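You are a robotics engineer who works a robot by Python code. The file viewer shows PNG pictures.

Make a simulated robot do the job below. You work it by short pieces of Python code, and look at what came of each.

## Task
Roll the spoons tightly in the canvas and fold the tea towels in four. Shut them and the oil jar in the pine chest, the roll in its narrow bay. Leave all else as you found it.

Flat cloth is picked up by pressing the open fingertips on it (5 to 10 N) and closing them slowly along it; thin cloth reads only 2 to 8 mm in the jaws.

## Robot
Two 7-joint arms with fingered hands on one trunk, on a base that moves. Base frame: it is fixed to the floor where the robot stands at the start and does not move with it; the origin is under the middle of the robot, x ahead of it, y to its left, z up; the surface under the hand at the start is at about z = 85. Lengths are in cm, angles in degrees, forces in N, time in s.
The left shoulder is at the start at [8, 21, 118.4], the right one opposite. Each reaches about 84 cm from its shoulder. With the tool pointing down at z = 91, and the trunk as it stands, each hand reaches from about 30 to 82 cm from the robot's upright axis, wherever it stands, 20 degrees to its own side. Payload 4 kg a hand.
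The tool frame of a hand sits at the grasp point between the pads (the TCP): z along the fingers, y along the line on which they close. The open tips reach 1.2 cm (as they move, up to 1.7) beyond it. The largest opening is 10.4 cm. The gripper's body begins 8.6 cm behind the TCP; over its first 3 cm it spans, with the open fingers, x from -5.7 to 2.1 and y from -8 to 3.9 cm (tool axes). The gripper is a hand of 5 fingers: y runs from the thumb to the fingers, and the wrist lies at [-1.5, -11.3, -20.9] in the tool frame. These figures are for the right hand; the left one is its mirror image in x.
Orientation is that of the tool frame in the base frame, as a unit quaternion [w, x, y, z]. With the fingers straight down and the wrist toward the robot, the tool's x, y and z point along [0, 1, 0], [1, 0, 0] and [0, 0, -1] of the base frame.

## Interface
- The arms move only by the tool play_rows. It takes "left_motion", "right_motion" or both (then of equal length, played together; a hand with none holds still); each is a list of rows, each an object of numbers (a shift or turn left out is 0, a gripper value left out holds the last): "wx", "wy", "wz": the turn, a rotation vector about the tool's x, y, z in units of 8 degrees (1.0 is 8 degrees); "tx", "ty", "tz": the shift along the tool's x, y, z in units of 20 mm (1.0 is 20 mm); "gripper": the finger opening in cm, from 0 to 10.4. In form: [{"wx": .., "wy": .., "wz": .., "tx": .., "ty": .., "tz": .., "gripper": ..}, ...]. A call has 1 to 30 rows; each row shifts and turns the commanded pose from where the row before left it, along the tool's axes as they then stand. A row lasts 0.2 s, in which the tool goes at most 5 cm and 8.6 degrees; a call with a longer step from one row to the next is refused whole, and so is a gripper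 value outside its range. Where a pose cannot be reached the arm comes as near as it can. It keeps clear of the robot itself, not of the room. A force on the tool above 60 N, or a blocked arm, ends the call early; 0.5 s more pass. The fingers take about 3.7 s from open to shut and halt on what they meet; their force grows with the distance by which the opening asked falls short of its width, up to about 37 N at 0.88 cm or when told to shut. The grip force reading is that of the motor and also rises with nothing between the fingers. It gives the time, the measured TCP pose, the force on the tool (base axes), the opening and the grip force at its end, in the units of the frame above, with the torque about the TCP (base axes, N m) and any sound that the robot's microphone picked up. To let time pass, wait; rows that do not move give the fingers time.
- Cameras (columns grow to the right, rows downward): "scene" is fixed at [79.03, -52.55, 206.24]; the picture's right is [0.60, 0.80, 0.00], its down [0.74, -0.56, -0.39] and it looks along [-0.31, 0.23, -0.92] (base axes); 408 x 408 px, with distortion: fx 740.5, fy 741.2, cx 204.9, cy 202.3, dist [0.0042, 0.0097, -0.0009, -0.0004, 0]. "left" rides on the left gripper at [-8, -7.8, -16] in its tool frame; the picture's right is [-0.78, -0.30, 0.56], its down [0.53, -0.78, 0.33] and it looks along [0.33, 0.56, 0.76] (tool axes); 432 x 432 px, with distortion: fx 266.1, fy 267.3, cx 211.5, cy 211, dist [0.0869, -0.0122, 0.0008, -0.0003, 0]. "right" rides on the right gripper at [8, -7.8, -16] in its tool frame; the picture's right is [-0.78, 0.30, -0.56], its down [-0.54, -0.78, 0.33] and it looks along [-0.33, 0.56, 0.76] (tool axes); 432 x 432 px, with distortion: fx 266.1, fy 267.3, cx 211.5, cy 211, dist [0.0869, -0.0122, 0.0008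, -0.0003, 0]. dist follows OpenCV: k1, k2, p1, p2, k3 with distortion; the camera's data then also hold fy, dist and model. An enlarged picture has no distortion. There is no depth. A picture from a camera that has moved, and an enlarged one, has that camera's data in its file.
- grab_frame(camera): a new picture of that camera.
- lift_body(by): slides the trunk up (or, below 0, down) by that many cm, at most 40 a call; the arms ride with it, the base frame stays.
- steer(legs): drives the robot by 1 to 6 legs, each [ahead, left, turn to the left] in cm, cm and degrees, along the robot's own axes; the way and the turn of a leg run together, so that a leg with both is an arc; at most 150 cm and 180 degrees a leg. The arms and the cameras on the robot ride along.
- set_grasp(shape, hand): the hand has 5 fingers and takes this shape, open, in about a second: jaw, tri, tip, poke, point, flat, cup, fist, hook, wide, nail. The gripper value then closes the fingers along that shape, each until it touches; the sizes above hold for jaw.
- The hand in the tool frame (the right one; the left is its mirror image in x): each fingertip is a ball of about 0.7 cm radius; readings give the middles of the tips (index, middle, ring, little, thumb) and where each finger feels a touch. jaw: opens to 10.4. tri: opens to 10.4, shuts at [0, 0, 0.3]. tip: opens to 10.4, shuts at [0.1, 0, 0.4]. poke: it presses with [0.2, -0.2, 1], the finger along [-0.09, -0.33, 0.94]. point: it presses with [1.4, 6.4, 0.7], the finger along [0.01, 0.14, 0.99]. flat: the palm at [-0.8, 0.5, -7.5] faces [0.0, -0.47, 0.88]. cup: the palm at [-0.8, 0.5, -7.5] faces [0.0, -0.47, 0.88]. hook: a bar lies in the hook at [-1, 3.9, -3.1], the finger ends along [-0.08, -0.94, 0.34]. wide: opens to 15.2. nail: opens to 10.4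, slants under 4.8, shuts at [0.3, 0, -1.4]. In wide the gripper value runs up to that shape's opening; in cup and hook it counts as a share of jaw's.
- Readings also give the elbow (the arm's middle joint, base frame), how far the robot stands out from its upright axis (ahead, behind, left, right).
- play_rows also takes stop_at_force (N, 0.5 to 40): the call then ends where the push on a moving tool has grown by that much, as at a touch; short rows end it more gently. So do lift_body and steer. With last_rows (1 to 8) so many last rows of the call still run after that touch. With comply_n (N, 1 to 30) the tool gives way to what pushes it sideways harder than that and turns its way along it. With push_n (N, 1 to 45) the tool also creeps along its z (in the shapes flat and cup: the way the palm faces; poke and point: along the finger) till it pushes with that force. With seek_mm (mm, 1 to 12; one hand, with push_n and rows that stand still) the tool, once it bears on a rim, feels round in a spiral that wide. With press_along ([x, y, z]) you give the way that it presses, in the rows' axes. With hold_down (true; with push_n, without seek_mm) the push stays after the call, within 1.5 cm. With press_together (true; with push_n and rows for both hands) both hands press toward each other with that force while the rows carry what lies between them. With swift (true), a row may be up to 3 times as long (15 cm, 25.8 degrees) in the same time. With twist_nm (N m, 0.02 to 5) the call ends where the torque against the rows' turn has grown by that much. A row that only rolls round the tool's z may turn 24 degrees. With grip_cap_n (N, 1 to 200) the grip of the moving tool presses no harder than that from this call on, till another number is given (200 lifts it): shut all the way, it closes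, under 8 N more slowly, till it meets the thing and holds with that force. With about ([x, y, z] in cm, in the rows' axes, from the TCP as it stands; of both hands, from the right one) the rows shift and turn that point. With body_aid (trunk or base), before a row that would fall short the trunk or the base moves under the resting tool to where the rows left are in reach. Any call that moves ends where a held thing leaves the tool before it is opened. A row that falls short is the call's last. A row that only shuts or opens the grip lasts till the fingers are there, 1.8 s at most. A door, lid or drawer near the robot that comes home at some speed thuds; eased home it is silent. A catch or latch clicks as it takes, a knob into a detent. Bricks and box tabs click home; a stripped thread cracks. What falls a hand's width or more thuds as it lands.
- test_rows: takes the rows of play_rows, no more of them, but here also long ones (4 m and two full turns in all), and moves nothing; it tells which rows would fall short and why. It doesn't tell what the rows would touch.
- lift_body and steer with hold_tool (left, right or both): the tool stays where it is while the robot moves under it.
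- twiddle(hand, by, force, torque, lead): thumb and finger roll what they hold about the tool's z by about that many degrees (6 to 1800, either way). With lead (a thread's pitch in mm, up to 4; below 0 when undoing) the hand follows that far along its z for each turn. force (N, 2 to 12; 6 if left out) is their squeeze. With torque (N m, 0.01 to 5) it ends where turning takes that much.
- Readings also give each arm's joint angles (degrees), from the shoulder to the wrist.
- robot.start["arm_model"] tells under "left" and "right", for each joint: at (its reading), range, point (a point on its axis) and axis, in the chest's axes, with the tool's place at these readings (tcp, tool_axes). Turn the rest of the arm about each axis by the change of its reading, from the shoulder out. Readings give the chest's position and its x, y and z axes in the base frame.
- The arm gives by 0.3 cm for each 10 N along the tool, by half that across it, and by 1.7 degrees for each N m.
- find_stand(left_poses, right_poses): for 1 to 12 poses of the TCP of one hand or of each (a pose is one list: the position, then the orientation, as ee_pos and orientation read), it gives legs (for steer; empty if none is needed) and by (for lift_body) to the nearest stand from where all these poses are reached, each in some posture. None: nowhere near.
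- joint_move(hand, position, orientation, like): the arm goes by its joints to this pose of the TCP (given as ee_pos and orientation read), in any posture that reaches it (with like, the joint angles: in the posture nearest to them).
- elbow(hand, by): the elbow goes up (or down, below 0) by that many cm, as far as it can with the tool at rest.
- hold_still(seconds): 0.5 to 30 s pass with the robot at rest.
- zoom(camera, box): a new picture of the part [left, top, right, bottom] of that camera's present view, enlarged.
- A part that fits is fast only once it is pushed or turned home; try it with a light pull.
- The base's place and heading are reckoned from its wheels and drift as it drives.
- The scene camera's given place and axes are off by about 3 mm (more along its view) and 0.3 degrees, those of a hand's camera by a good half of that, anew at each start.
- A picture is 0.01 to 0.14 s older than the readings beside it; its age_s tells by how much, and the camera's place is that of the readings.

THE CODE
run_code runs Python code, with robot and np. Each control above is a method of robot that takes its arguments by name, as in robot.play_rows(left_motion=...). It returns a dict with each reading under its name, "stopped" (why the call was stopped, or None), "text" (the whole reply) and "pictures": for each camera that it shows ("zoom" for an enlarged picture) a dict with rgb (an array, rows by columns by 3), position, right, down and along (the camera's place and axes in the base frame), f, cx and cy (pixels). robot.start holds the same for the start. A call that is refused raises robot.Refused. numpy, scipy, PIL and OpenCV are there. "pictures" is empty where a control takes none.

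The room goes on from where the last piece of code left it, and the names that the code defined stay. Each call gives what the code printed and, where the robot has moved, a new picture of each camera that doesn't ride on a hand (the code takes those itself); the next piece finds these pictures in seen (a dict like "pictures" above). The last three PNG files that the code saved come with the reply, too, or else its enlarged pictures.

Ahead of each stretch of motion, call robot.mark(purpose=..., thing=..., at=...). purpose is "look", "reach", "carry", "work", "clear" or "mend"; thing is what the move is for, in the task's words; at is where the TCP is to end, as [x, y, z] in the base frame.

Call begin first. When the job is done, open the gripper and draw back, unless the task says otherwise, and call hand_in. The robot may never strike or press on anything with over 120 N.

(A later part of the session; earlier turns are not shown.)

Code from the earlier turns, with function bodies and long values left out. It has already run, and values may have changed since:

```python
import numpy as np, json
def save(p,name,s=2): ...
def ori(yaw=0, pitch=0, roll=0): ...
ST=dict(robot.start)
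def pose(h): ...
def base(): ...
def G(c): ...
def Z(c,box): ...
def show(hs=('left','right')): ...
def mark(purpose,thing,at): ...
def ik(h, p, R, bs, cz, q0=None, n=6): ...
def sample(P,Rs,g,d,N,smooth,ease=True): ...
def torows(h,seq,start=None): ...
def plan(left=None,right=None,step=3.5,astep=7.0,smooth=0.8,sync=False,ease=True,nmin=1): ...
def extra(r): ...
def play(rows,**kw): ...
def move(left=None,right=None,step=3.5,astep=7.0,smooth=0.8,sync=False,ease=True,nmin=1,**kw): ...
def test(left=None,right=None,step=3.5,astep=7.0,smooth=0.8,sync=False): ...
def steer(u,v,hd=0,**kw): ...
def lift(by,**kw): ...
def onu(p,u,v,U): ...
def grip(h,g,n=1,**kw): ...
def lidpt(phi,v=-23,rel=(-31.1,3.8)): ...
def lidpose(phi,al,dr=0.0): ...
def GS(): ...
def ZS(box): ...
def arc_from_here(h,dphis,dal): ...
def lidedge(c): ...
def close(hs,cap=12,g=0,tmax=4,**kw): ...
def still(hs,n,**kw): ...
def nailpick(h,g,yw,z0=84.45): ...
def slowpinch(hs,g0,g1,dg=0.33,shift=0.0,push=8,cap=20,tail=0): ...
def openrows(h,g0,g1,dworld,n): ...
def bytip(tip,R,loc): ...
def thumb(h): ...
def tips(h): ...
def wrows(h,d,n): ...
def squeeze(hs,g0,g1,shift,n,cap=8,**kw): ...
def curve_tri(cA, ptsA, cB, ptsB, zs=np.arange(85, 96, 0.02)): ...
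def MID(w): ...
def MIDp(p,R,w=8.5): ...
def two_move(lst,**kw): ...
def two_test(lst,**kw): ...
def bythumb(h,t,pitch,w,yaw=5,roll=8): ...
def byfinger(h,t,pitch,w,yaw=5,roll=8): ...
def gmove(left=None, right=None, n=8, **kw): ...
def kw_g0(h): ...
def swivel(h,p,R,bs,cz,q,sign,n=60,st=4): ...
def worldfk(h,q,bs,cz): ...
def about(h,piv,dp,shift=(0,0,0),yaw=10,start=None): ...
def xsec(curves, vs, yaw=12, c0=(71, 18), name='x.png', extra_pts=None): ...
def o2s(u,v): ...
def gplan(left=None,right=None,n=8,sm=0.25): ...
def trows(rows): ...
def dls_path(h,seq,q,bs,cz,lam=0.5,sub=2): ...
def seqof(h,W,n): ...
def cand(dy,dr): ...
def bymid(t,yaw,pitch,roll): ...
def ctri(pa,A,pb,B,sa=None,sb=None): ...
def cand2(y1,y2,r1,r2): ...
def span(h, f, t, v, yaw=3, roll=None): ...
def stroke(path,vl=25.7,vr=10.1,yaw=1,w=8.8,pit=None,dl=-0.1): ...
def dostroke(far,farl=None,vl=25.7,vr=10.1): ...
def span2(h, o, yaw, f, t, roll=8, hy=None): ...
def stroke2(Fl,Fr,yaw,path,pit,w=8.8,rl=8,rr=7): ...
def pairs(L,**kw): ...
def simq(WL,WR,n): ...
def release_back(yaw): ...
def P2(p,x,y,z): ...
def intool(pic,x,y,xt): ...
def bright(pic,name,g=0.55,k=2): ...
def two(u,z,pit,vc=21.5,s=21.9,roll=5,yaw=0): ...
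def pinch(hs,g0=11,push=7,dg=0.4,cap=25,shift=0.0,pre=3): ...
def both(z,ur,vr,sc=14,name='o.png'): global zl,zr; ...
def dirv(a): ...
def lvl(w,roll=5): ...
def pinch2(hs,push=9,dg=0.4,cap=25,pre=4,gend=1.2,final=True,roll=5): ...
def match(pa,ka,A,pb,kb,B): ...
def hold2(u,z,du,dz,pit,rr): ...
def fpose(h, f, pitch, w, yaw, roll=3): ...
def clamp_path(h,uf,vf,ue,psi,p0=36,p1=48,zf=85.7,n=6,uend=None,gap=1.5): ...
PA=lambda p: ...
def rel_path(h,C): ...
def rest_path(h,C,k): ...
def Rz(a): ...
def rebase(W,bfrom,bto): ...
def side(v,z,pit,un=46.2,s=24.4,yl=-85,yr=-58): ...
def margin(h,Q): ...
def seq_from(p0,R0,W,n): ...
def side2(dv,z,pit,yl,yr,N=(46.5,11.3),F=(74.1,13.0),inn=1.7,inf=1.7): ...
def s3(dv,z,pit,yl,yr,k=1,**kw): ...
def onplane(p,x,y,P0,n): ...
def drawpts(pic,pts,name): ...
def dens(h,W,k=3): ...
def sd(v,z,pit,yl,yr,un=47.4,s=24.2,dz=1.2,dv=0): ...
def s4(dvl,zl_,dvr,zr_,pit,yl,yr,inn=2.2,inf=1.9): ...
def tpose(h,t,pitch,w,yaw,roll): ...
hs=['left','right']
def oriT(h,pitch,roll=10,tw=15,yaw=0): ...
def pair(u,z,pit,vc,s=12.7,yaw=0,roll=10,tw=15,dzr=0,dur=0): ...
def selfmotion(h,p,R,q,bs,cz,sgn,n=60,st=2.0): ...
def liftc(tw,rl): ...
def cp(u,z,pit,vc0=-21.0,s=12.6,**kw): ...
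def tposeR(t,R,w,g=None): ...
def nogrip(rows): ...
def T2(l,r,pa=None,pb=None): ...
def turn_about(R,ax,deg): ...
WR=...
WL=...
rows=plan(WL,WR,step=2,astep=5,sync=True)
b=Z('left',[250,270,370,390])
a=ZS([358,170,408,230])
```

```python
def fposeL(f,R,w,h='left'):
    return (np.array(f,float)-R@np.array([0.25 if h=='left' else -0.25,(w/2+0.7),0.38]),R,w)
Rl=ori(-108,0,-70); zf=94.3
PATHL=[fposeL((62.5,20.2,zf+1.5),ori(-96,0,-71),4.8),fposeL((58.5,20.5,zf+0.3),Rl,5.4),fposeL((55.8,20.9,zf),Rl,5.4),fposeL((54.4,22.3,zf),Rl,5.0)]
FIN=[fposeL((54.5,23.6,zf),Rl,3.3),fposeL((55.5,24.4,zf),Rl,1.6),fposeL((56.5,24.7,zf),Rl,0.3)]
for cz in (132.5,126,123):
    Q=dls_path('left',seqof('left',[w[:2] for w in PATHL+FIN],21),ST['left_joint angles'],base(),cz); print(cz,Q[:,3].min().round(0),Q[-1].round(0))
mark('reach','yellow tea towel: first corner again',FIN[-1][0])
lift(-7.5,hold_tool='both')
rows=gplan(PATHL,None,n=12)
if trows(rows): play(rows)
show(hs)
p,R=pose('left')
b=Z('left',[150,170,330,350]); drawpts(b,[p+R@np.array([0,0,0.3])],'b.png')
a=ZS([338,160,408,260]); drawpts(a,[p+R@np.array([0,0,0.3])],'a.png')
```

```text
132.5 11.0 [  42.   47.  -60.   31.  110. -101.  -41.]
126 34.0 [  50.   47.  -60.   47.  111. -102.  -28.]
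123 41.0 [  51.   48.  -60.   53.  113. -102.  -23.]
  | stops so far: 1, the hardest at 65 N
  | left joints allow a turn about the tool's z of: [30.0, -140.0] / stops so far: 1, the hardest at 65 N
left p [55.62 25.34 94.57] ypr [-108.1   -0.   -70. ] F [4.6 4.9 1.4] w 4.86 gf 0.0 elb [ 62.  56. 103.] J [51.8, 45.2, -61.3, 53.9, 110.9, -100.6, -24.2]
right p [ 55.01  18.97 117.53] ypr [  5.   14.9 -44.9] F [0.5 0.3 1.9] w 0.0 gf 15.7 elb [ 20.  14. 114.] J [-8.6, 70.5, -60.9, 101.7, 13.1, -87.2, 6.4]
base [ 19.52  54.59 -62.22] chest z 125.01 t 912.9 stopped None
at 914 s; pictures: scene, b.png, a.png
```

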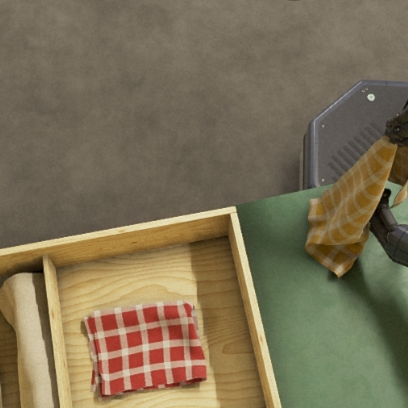

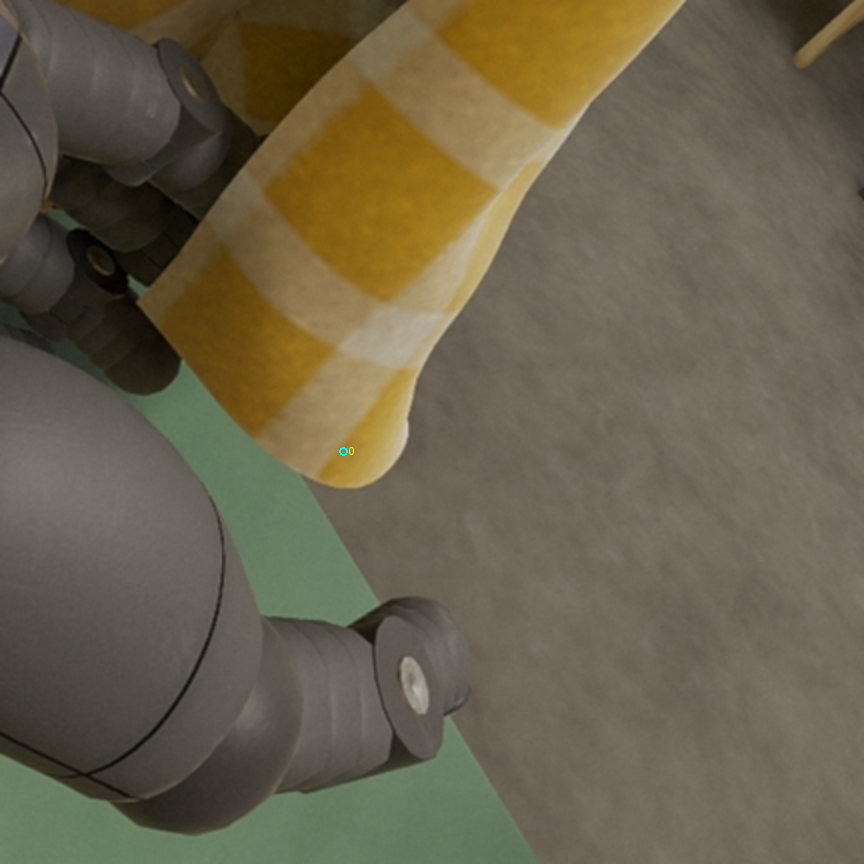

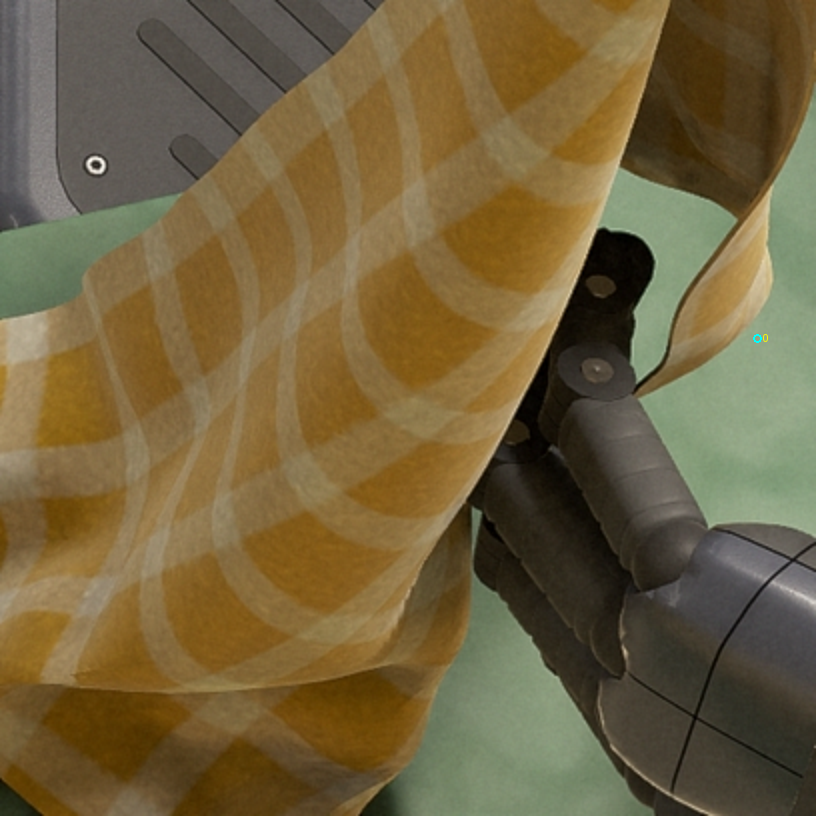

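```python
FIN=[fposeL((54.3,23.4,zf+0.1),Rl,3.4),fposeL((55.2,24.0,zf+0.2),Rl,2.0),fposeL((56.0,24.3,zf+0.2),Rl,1.3)]
rows=gplan(FIN,None,n=8)
if trows(rows): play(rows)
show(['left'])
p,R=pose('left')
b=Z('left',[150,170,330,350]); drawpts(b,[p+R@np.array([0,0,0.3])],'b.png')
a=ZS([348,170,408,250]); drawpts(a,[p+R@np.array([0,0,0.3])],'a.png')
```

```text
| left joints allow a turn about the tool's z of: [30.0, -140.0] / stops so far: 1, the hardest at 65 N
left p [56.7  25.5  94.81] ypr [-108.2    0.   -70. ] F [3.  5.4 2.2] w 1.44 gf 3.2 elb [ 63.  55. 104.] J [51.3, 46.4, -60.5, 51.7, 111.2, -101.9, -25.0]
base [ 19.52  54.59 -62.22] chest z 125.01 t 916.7 stopped None
at 917 s; pictures: scene, b.png, a.png
```

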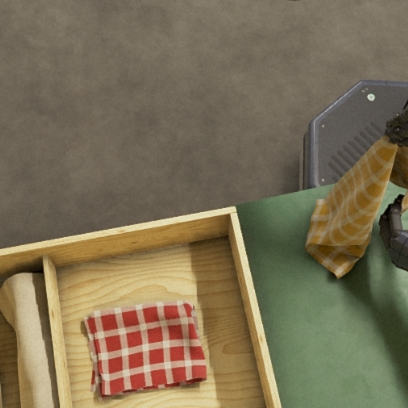

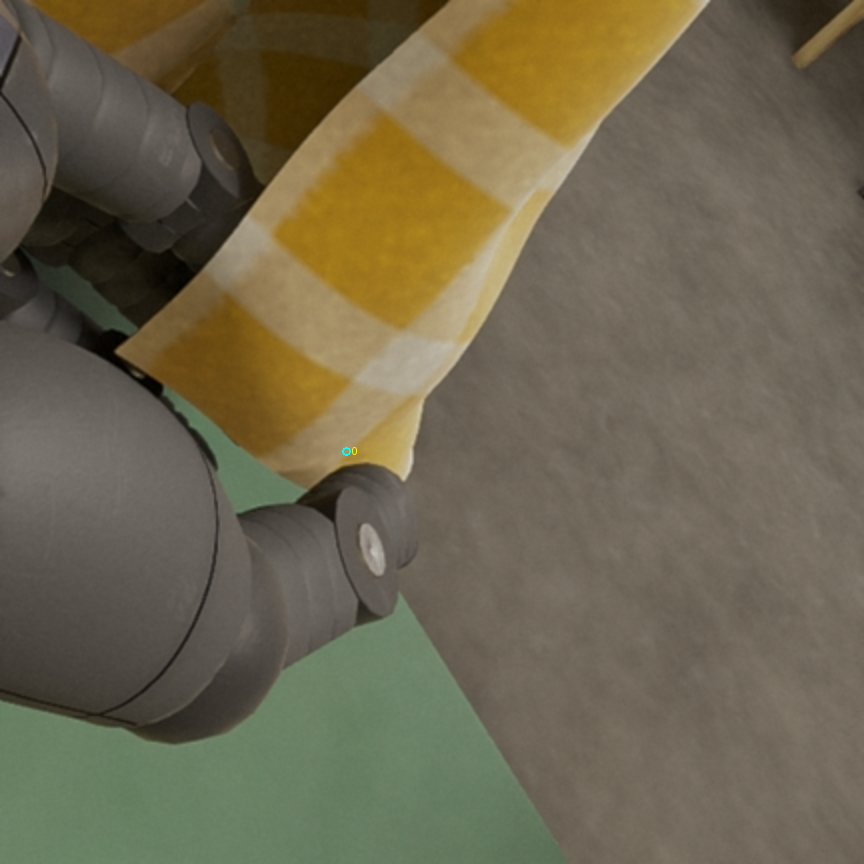

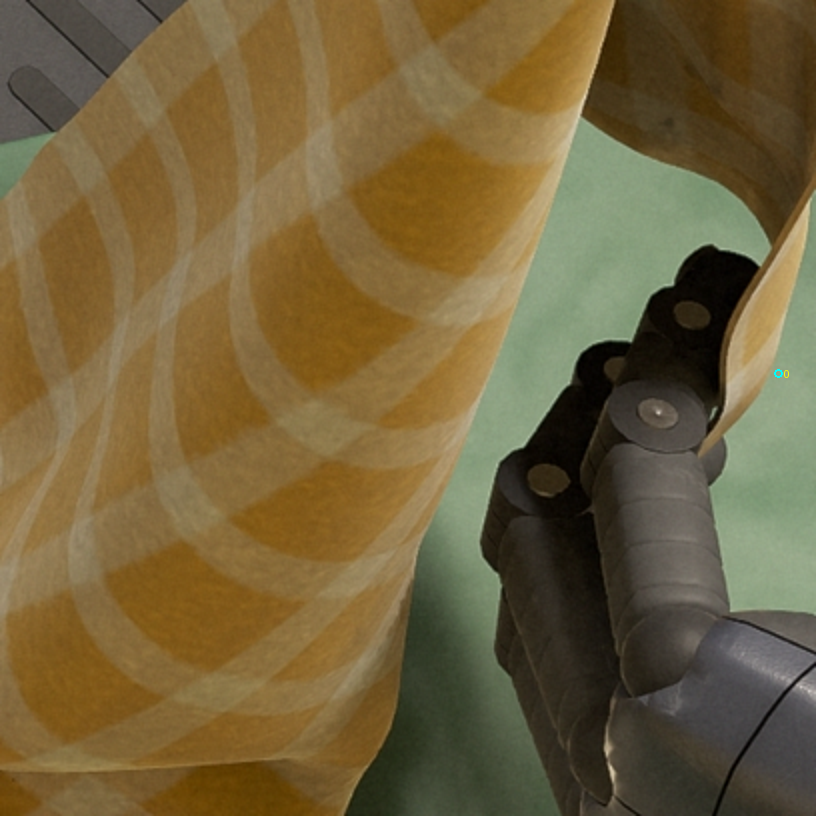

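```python
t2=p+R@np.array([0,0.3,-1.5])
play(gplan([(t2,R,1.3)],None,n=3))
p,R=pose('left')
b=Z('left',[150,170,330,350]); drawpts(b,[p+R@np.array([0,0.6,0.3])],'b.png')
a=ZS([348,170,408,250]); drawpts(a,[p+R@np.array([0,0,0.3])],'a.png')
close('left',15,0,0)
show(['left'])
save(Z('left',[150,170,330,350]),'c.png')
```

```text
| left joints allow a turn about the tool's z of: [30.0, -140.0] / stops so far: 1, the hardest at 65 N
  | left joints allow a turn about the tool's z of: [30.0, -140.0] / stops so far: 1, the hardest at 65 N
left p [57.93 24.74 95.34] ypr [-108.2    0.   -70. ] F [3.9 5.4 2. ] w 0.0 gf 5.0 elb [ 64.  54. 104.] J [48.9, 48.9, -59.2, 47.6, 112.2, -102.9, -26.0]
base [ 19.52  54.59 -62.22] chest z 125.01 t 920.4 stopped None
at 921 s; pictures: scene, b.png, a.png, c.png
```

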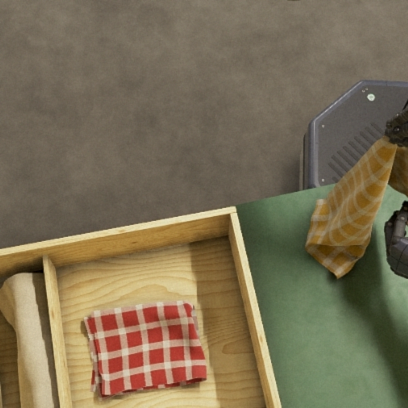

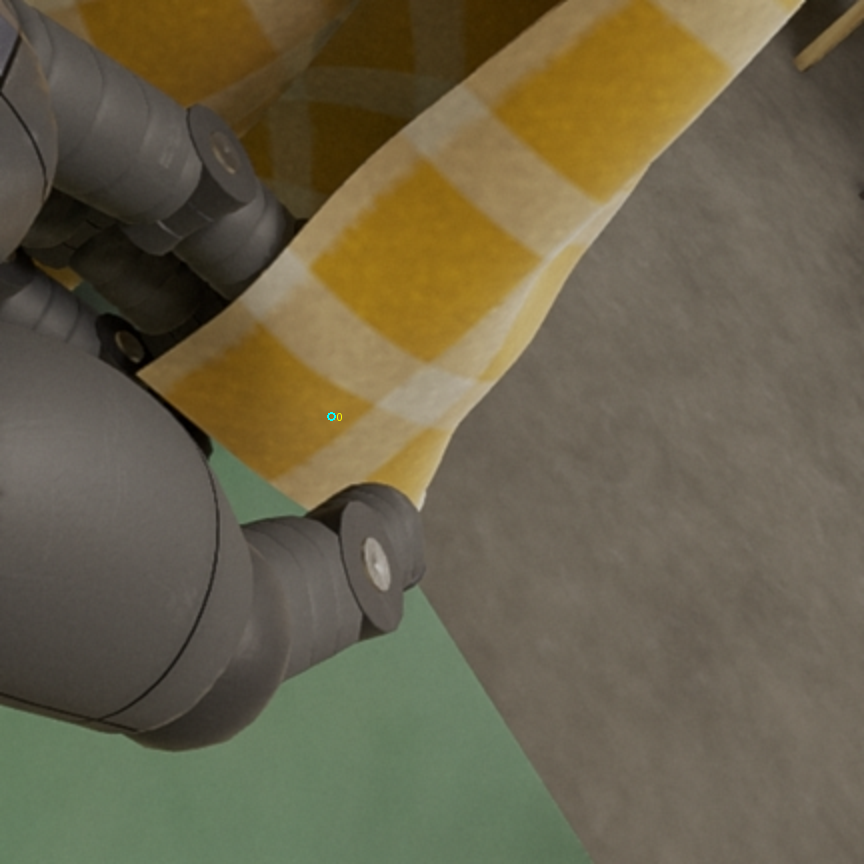

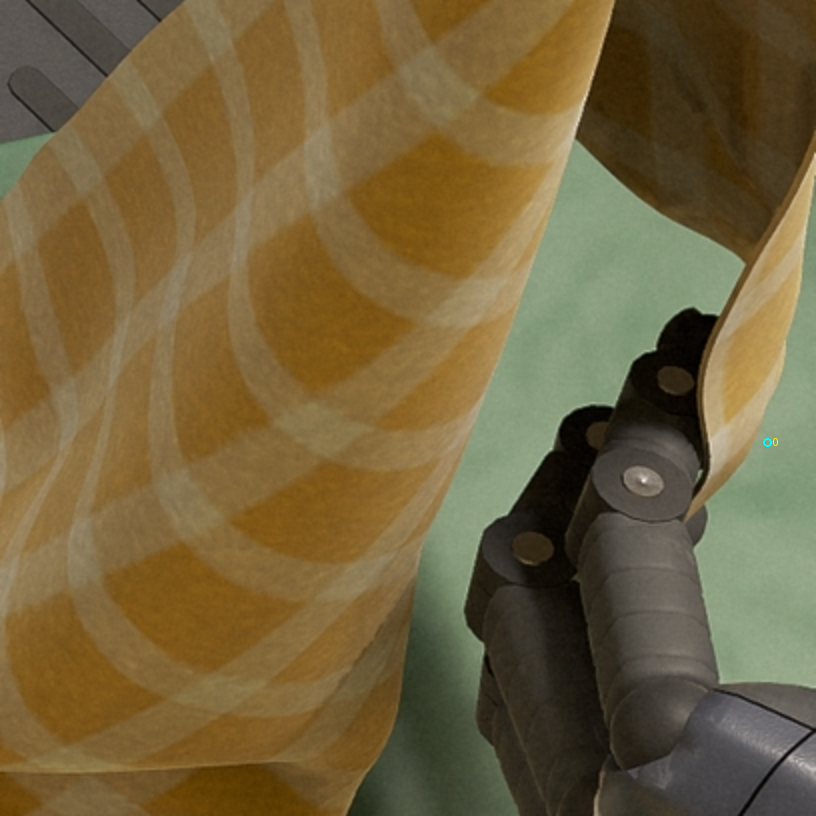

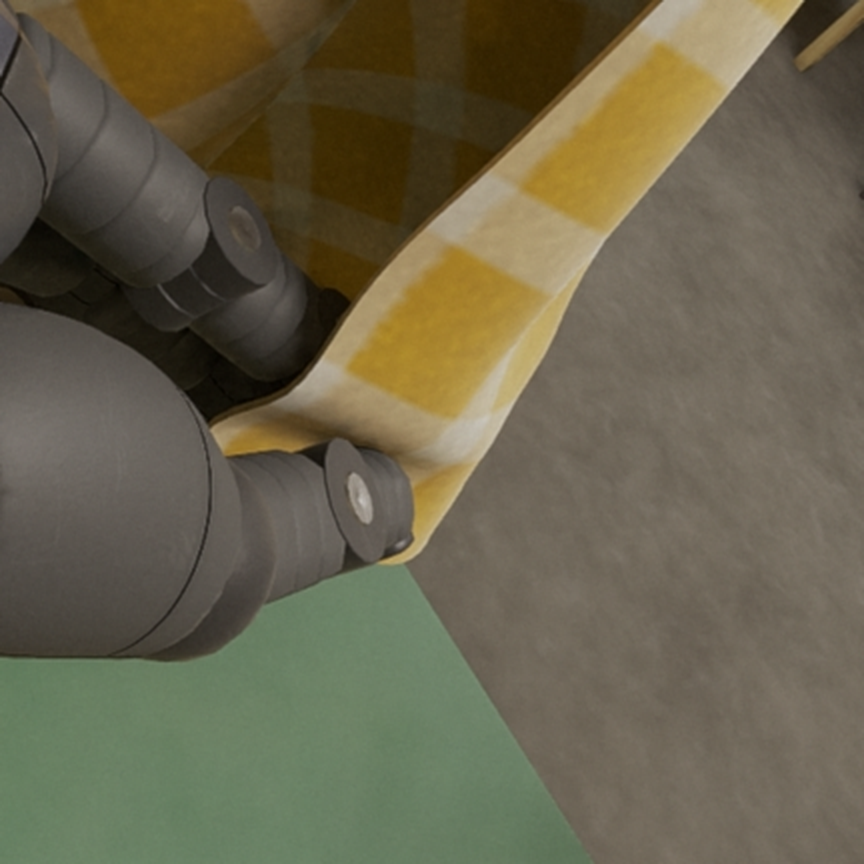

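```python
H=sd(6,121.5,8,-78,-64,un=47.9,s=22.6,dz=1.0)
WL=[(np.array([66,17,107.]),ori(-92,4,-40)),H[0]]
WR=[(np.array([51,12,121.]),ori(-30,12,-20)),H[1]]
simq(WL,WR,16)
print([round(float(np.linalg.norm(x[0]-y[0])),1) for x,y in zip(seqof('left',WL,8),seqof('right',WR,8))])
rows=plan(WL,WR,step=3,sync=True)
mark('carry','yellow tea towel: spread it between the hands',H[0][0])
if trows(rows):
    rows['left_motion'][0]['gripper']=0
    play(rows); robot.hold_still(seconds=0.7)
show(hs)
ps=GS(); pl=G('left'); pr=G('right'); save(pl,'a.png'); save(pr,'b.png'); save(ZS([228,80,408,370]),'c.png')
```

```text
left
[[ 52.  65. -55.  64. 102. -84. -14.]
 [ 38.  94. -60.  61.  79. -73.   7.]]
right
[[ -11.   77.  -44.   87.   18. -105.   21.]
 [  -9.   77.  -31.   81.   14. -110.   43.]]
[21.7, 20.9, 20.7, 21.1, 20.4, 20.4, 21.2, 22.6]
  | left joints allow a turn about the tool's z of: [60.0, -110.0] / right joints allow a turn about the tool's z of: [10.0, -130.0] / stops so far: 1, the hardest at 65 N
left p [ 70.54   6.04 121.56] ypr [-77.6   7.8  -5.7] F [-0.4  1.   0.8] w 0.0 gf 15.6 elb [ 70.  47. 126.] J [38.7, 93.7, -59.6, 62.8, 78.4, -73.3, 8.1]
right p [ 47.84   6.02 122.52] ypr [-64.1   8.2   6.3] F [0.1 1.2 1.4] w 0.0 gf 15.3 elb [ 21.  14. 117.] J [-9.1, 77.0, -30.6, 83.3, 13.6, -111.6, 43.3]
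base [ 19.52  54.59 -62.22] chest z 125.06 t 924.0 stopped None
at 926 s; pictures: scene, a.png, b.png, c.png
```

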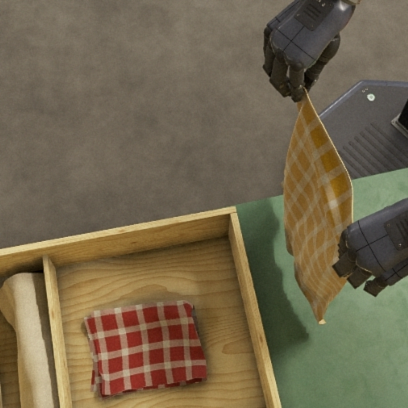

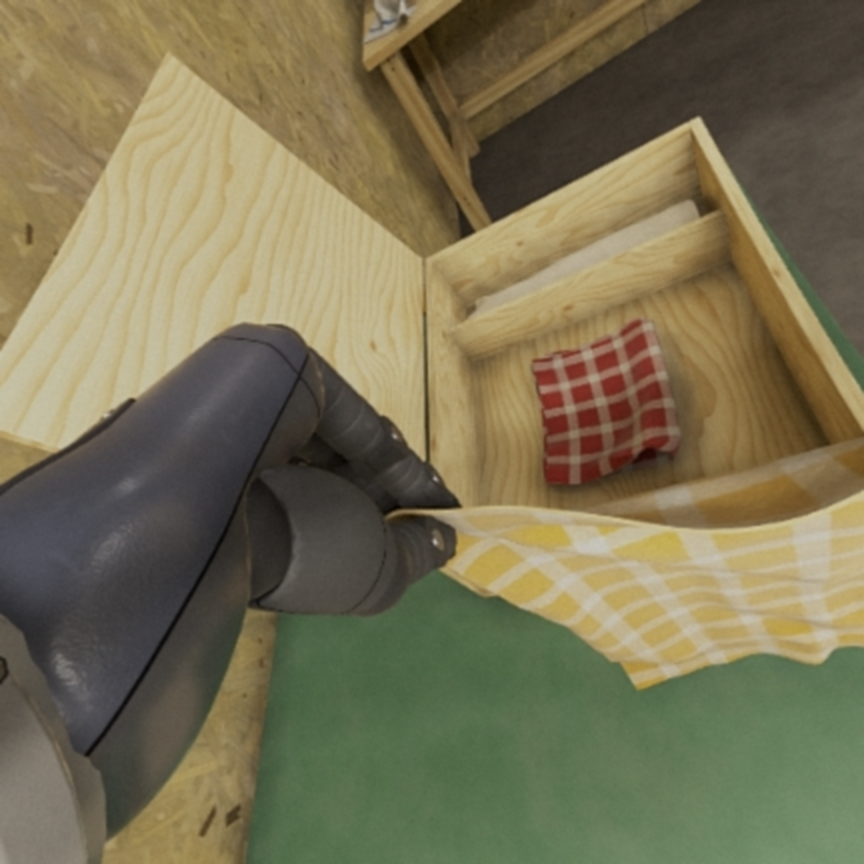

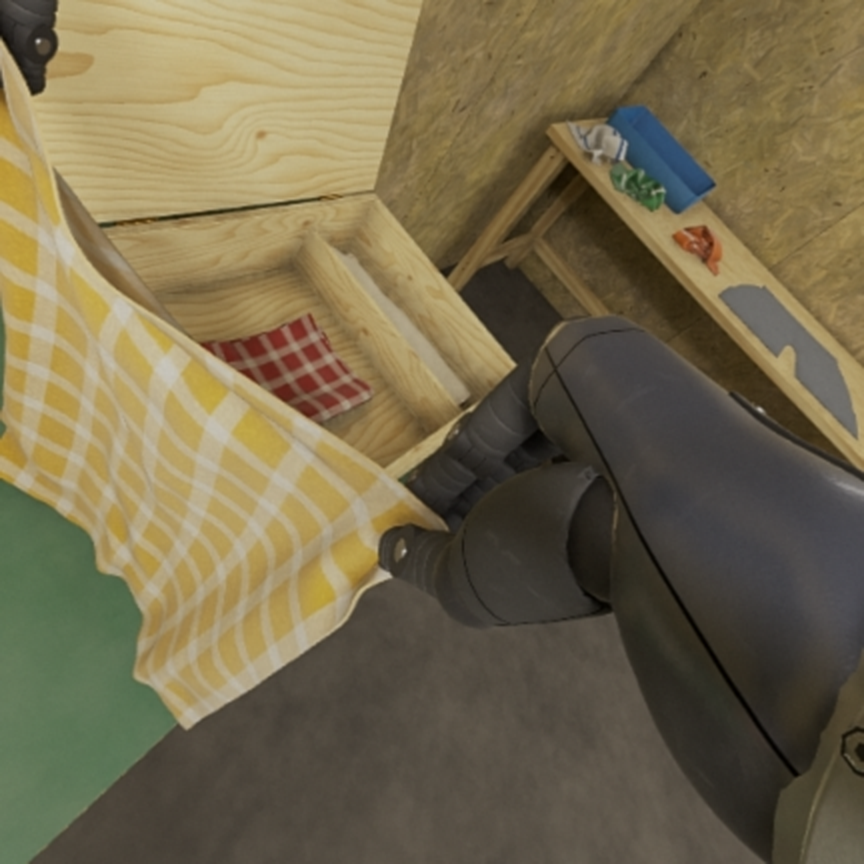

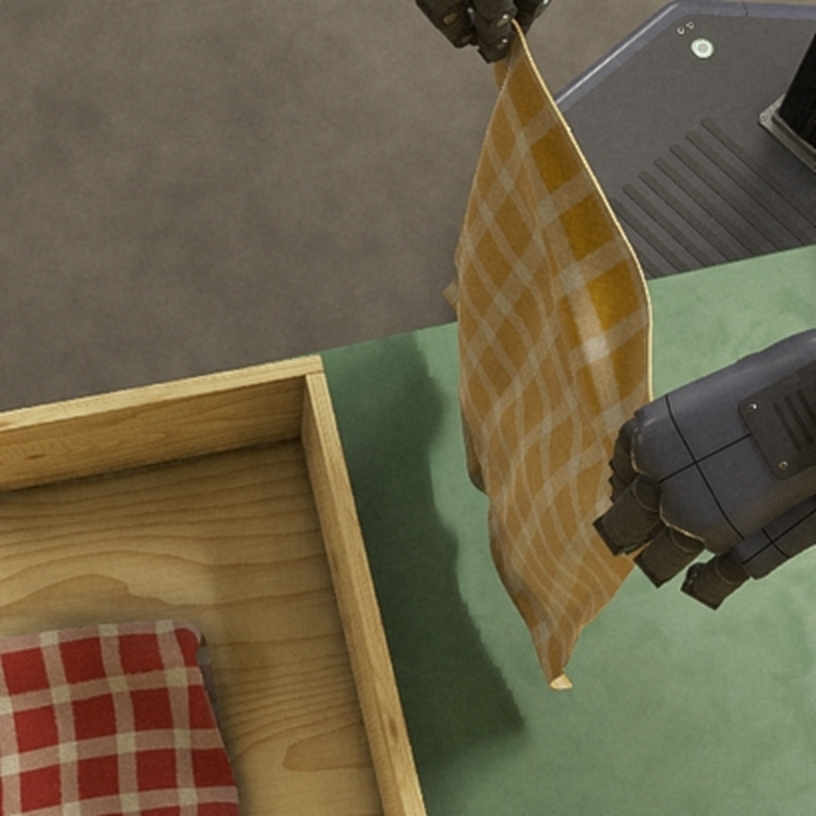

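```python
c=ZS([228,80,408,370]); pl=G('left'); pr=G('right')
print('far',T2((570,688),(638,690),c,pl),'near',T2((444,290),(186,728),c,pr))
a=Z('left',[170,200,290,320]); save(a,'a.png')
b=Z('right',[130,200,250,320]); save(b,'b.png')
save(Z('left',[270,270,432,432]),'c.png')
```

```text
far ([71.1, 7.3, 91.1], 0.2) near ([45.7, 7.9, 89.1], 0.6)
at 927 s; pictures: a.png, b.png, c.png
```

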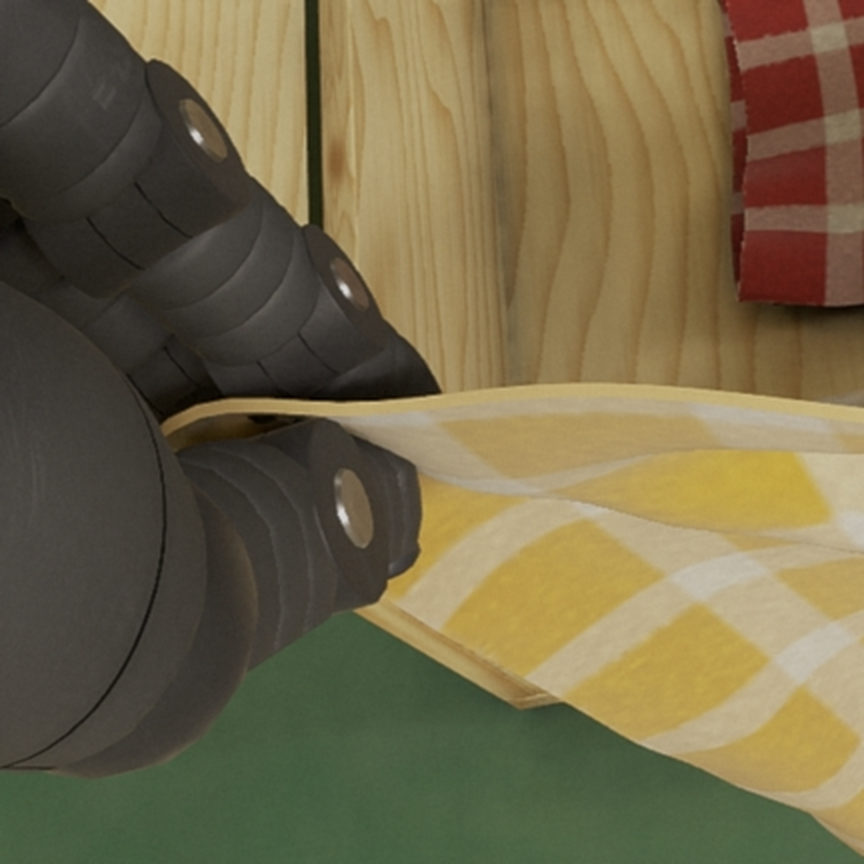

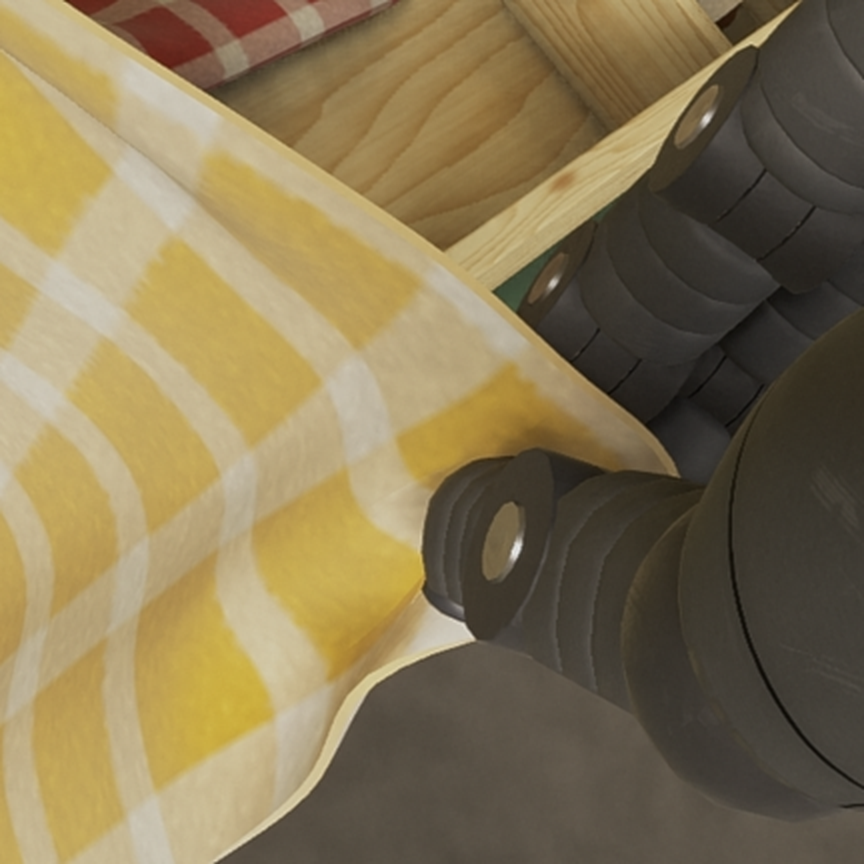

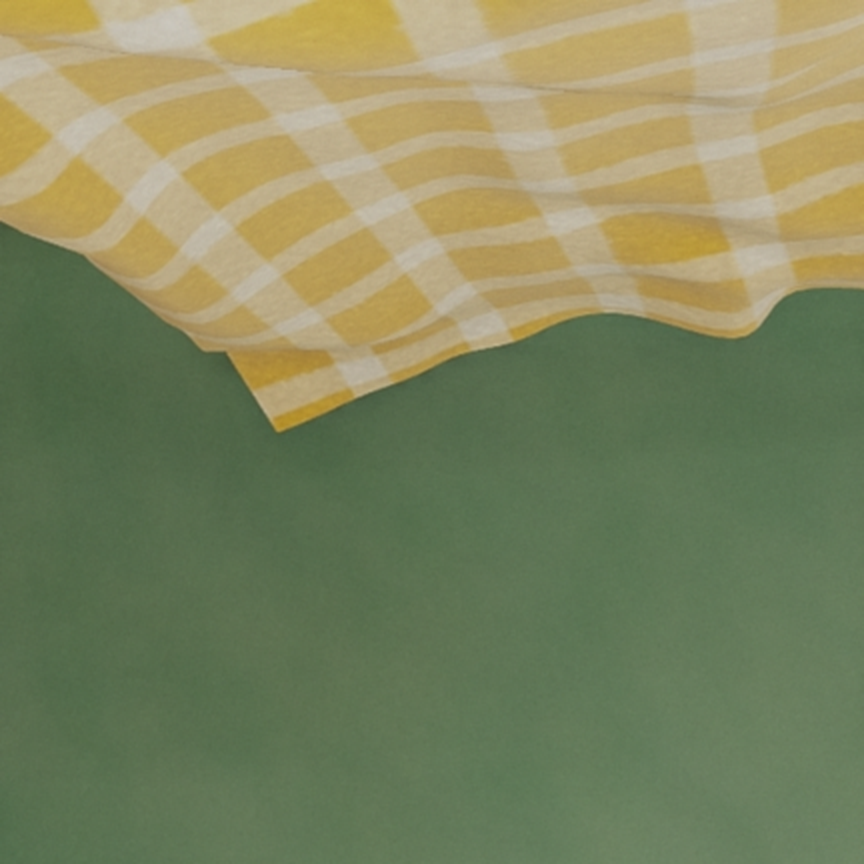

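```python
def sd(v,z,pit,yl,yr,un=47.4,s=23.5,dz=0.3,dv=0):
    return (np.array([un+s,v,z]),ori(yl,pit,-6)),(np.array([un,v+dv,z+dz]),ori(yr,pit,6))
P=[sd(4.5,120.5,10,-78,-64),sd(10,118.3,12,-78,-63),sd(17,114.5,13,-77,-61),sd(24.5,108.5,13,-76,-58),sd(32.5,100,13,-75,-56)]
P=P[1:]
WL=[p[0] for p in P]; WR=[p[1] for p in P]
simq(WL,WR,16)
rows=plan(WL,WR,step=2.3,sync=True)
mark('work','yellow tea towel: lay the lower half flat',WL[-1][0]+[0,6,0])
if trows(rows):
    play(rows); show(hs)
    save(ZS([248,170,408,370]),'a.png')
    b_=base(); steer(b_[0],b_[1]+6,b_[2])
show(hs)
both(85.2,(40,82),(5,45),15,'o.png')
c=ZS([248,170,408,370]); save(c,'c.png')
```

```text
left
[[ 48.  85. -60.  76.  76. -69.   9.]
 [ 62.  77. -61.  92.  74. -68.  10.]
 [ 78.  65. -67. 105.  72. -67.   4.]
 [101.  50. -78. 111.  71. -65. -14.]]
right
[[  -9.   68.  -36.   94.    9. -111.   48.]
 [ -14.   61.  -42.  104.    4. -115.   55.]
 [ -19.   51.  -51.  110.   -3. -115.   63.]
 [ -25.   39.  -63.  108.  -14. -111.   75.]]
  | left joints allow a turn about the tool's z of: [180.0, -90.0] / right joints allow a turn about the tool's z of: [0.0, -270.0] / stops so far: 1, the hardest at 65 N
left p [70.92 32.41 99.88] ypr [-75.4  13.1  -6.2] F [-1.4 -0.1  2.5] w 0.0 gf 14.8 elb [ 58.  74. 106.] J [101.6, 50.6, -79.5, 110.7, 72.6, -63.6, -14.4]
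right p [ 47.27  32.48 100.2 ] ypr [-55.9  12.9   5.7] F [ 0.4  0.3 -0.9] w 0.0 gf 15.1 elb [ 20.  21. 105.] J [-19.4, 49.4, -75.1, 108.1, -2.3, -113.4, 86.3]
base [ 19.52  54.59 -62.22] chest z 125.05 t 930.5 stopped None
  | stops so far: 1, the hardest at 65 N
left p [70.96 38.43 99.91] ypr [-75.5  13.1  -6.4] F [-1.7  1.6  0.3] w 0.0 gf 15.2 elb [ 58.  79. 106.] J [101.5, 50.7, -79.4, 110.7, 72.5, -63.6, -14.3]
right p [ 47.32  38.56 100.27] ypr [-56.   12.9   5.5] F [ 0.6 -0.5  0. ] w 0.0 gf 15.1 elb [ 20.  27. 105.] J [-19.4, 49.4, -75.1, 108.1, -2.2, -113.4, 86.2]
base [ 19.57  60.91 -61.92] chest z 125.05 t 932.2 stopped None
at 932 s; pictures: scene, a.png, o.png, c.png
```

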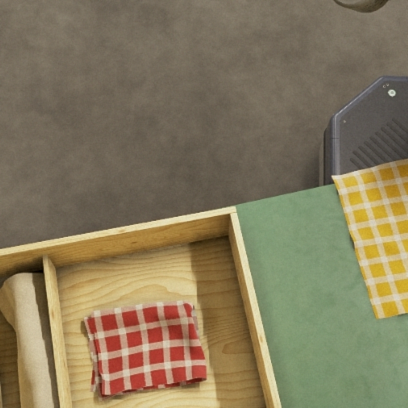

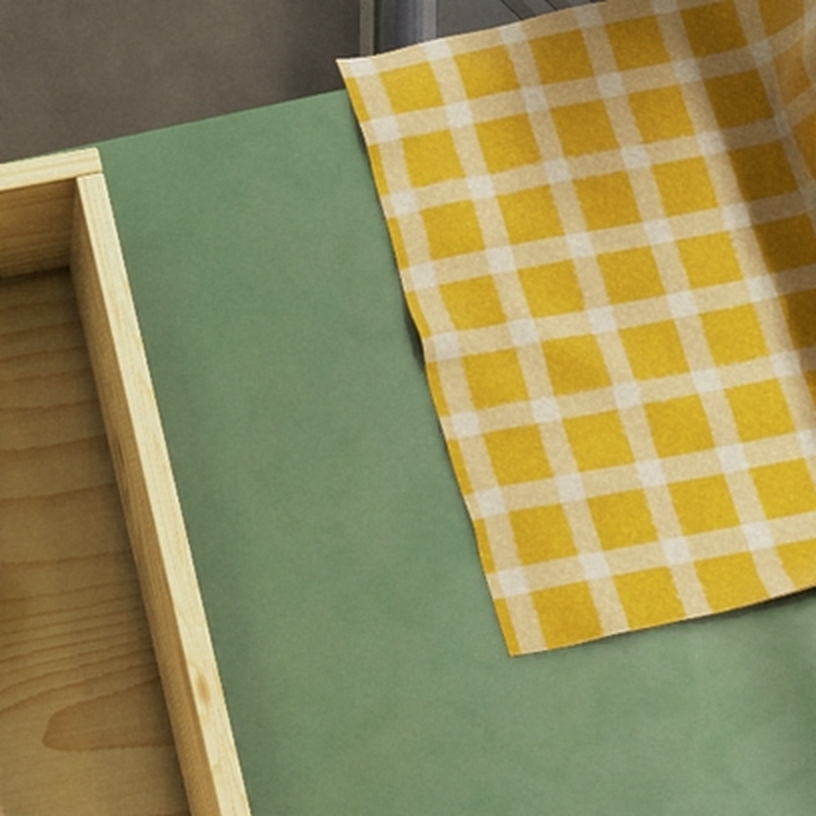

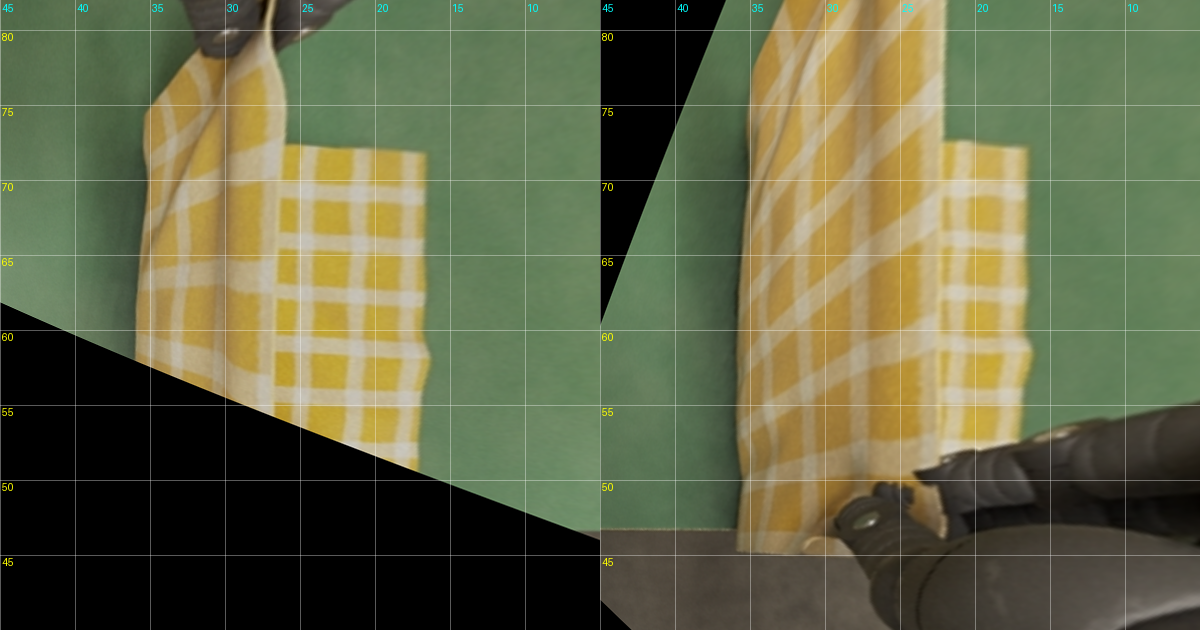

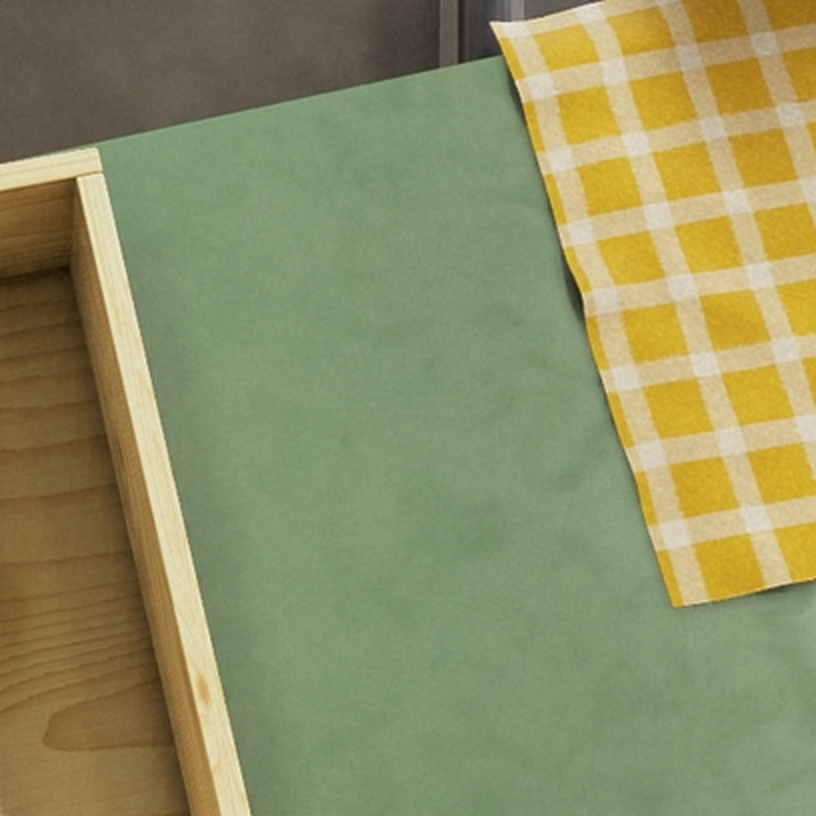

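```python
N=(44.8,17.2); F=(71.9,16.6)
kw=dict(inn=2.7,inf=1.1)
P=[s4(17.4,97.6,17.4,97.8,4,-77,-59,**kw),s4(13.6,96.2,13.5,96.4,-4,-79,-62,**kw),s4(9.6,93.4,9.5,93.6,-13,-80,-66,**kw),s4(6.5,90.0,6.3,90.1,-20,-80,-70,**kw),s4(4.6,87.5,4.4,87.5,-20,-80,-73,**kw)]
WL=[p[0] for p in P]; WR=[p[1] for p in P]
print(WL[-1][0],WR[-1][0])
rows=plan(WL,WR,step=2.0,sync=True)
mark('work','yellow tea towel: first fold',WL[-1][0])
if trows(rows): play(rows)
show(['left','right'])
both(85.5,(40,80),(10,40),20,'o.png')
c=ZS([248,150,408,350]); save(c,'c.png')
```

```text
[70.9  21.22 87.5 ] [47.6  21.54 87.5 ]
  | left joints allow a turn about the tool's z of: [40.0, -100.0] / right joints allow a turn about the tool's z of: [80.0, -130.0] / stops so far: 1, the hardest at 65 N
left p [70.9  21.14 87.51] ypr [-79.9 -19.9  -5.8] F [1.2 2.8 2.6] w 0.0 gf 15.0 elb [ 68.  55. 112.] J [40.4, 66.1, -78.4, 55.3, 70.1, -68.5, -2.8]
right p [47.55 21.4  87.53] ypr [-73.2 -20.    6.1] F [-1.5 -1.1 -0.6] w 0.0 gf 15.0 elb [ 14.  25. 103.] J [-2.8, 45.2, -55.4, 75.2, 22.5, -90.8, 69.6]
base [ 19.56  60.88 -61.92] chest z 125.05 t 935.5 stopped None
at 936 s; pictures: scene, o.png, c.png
```

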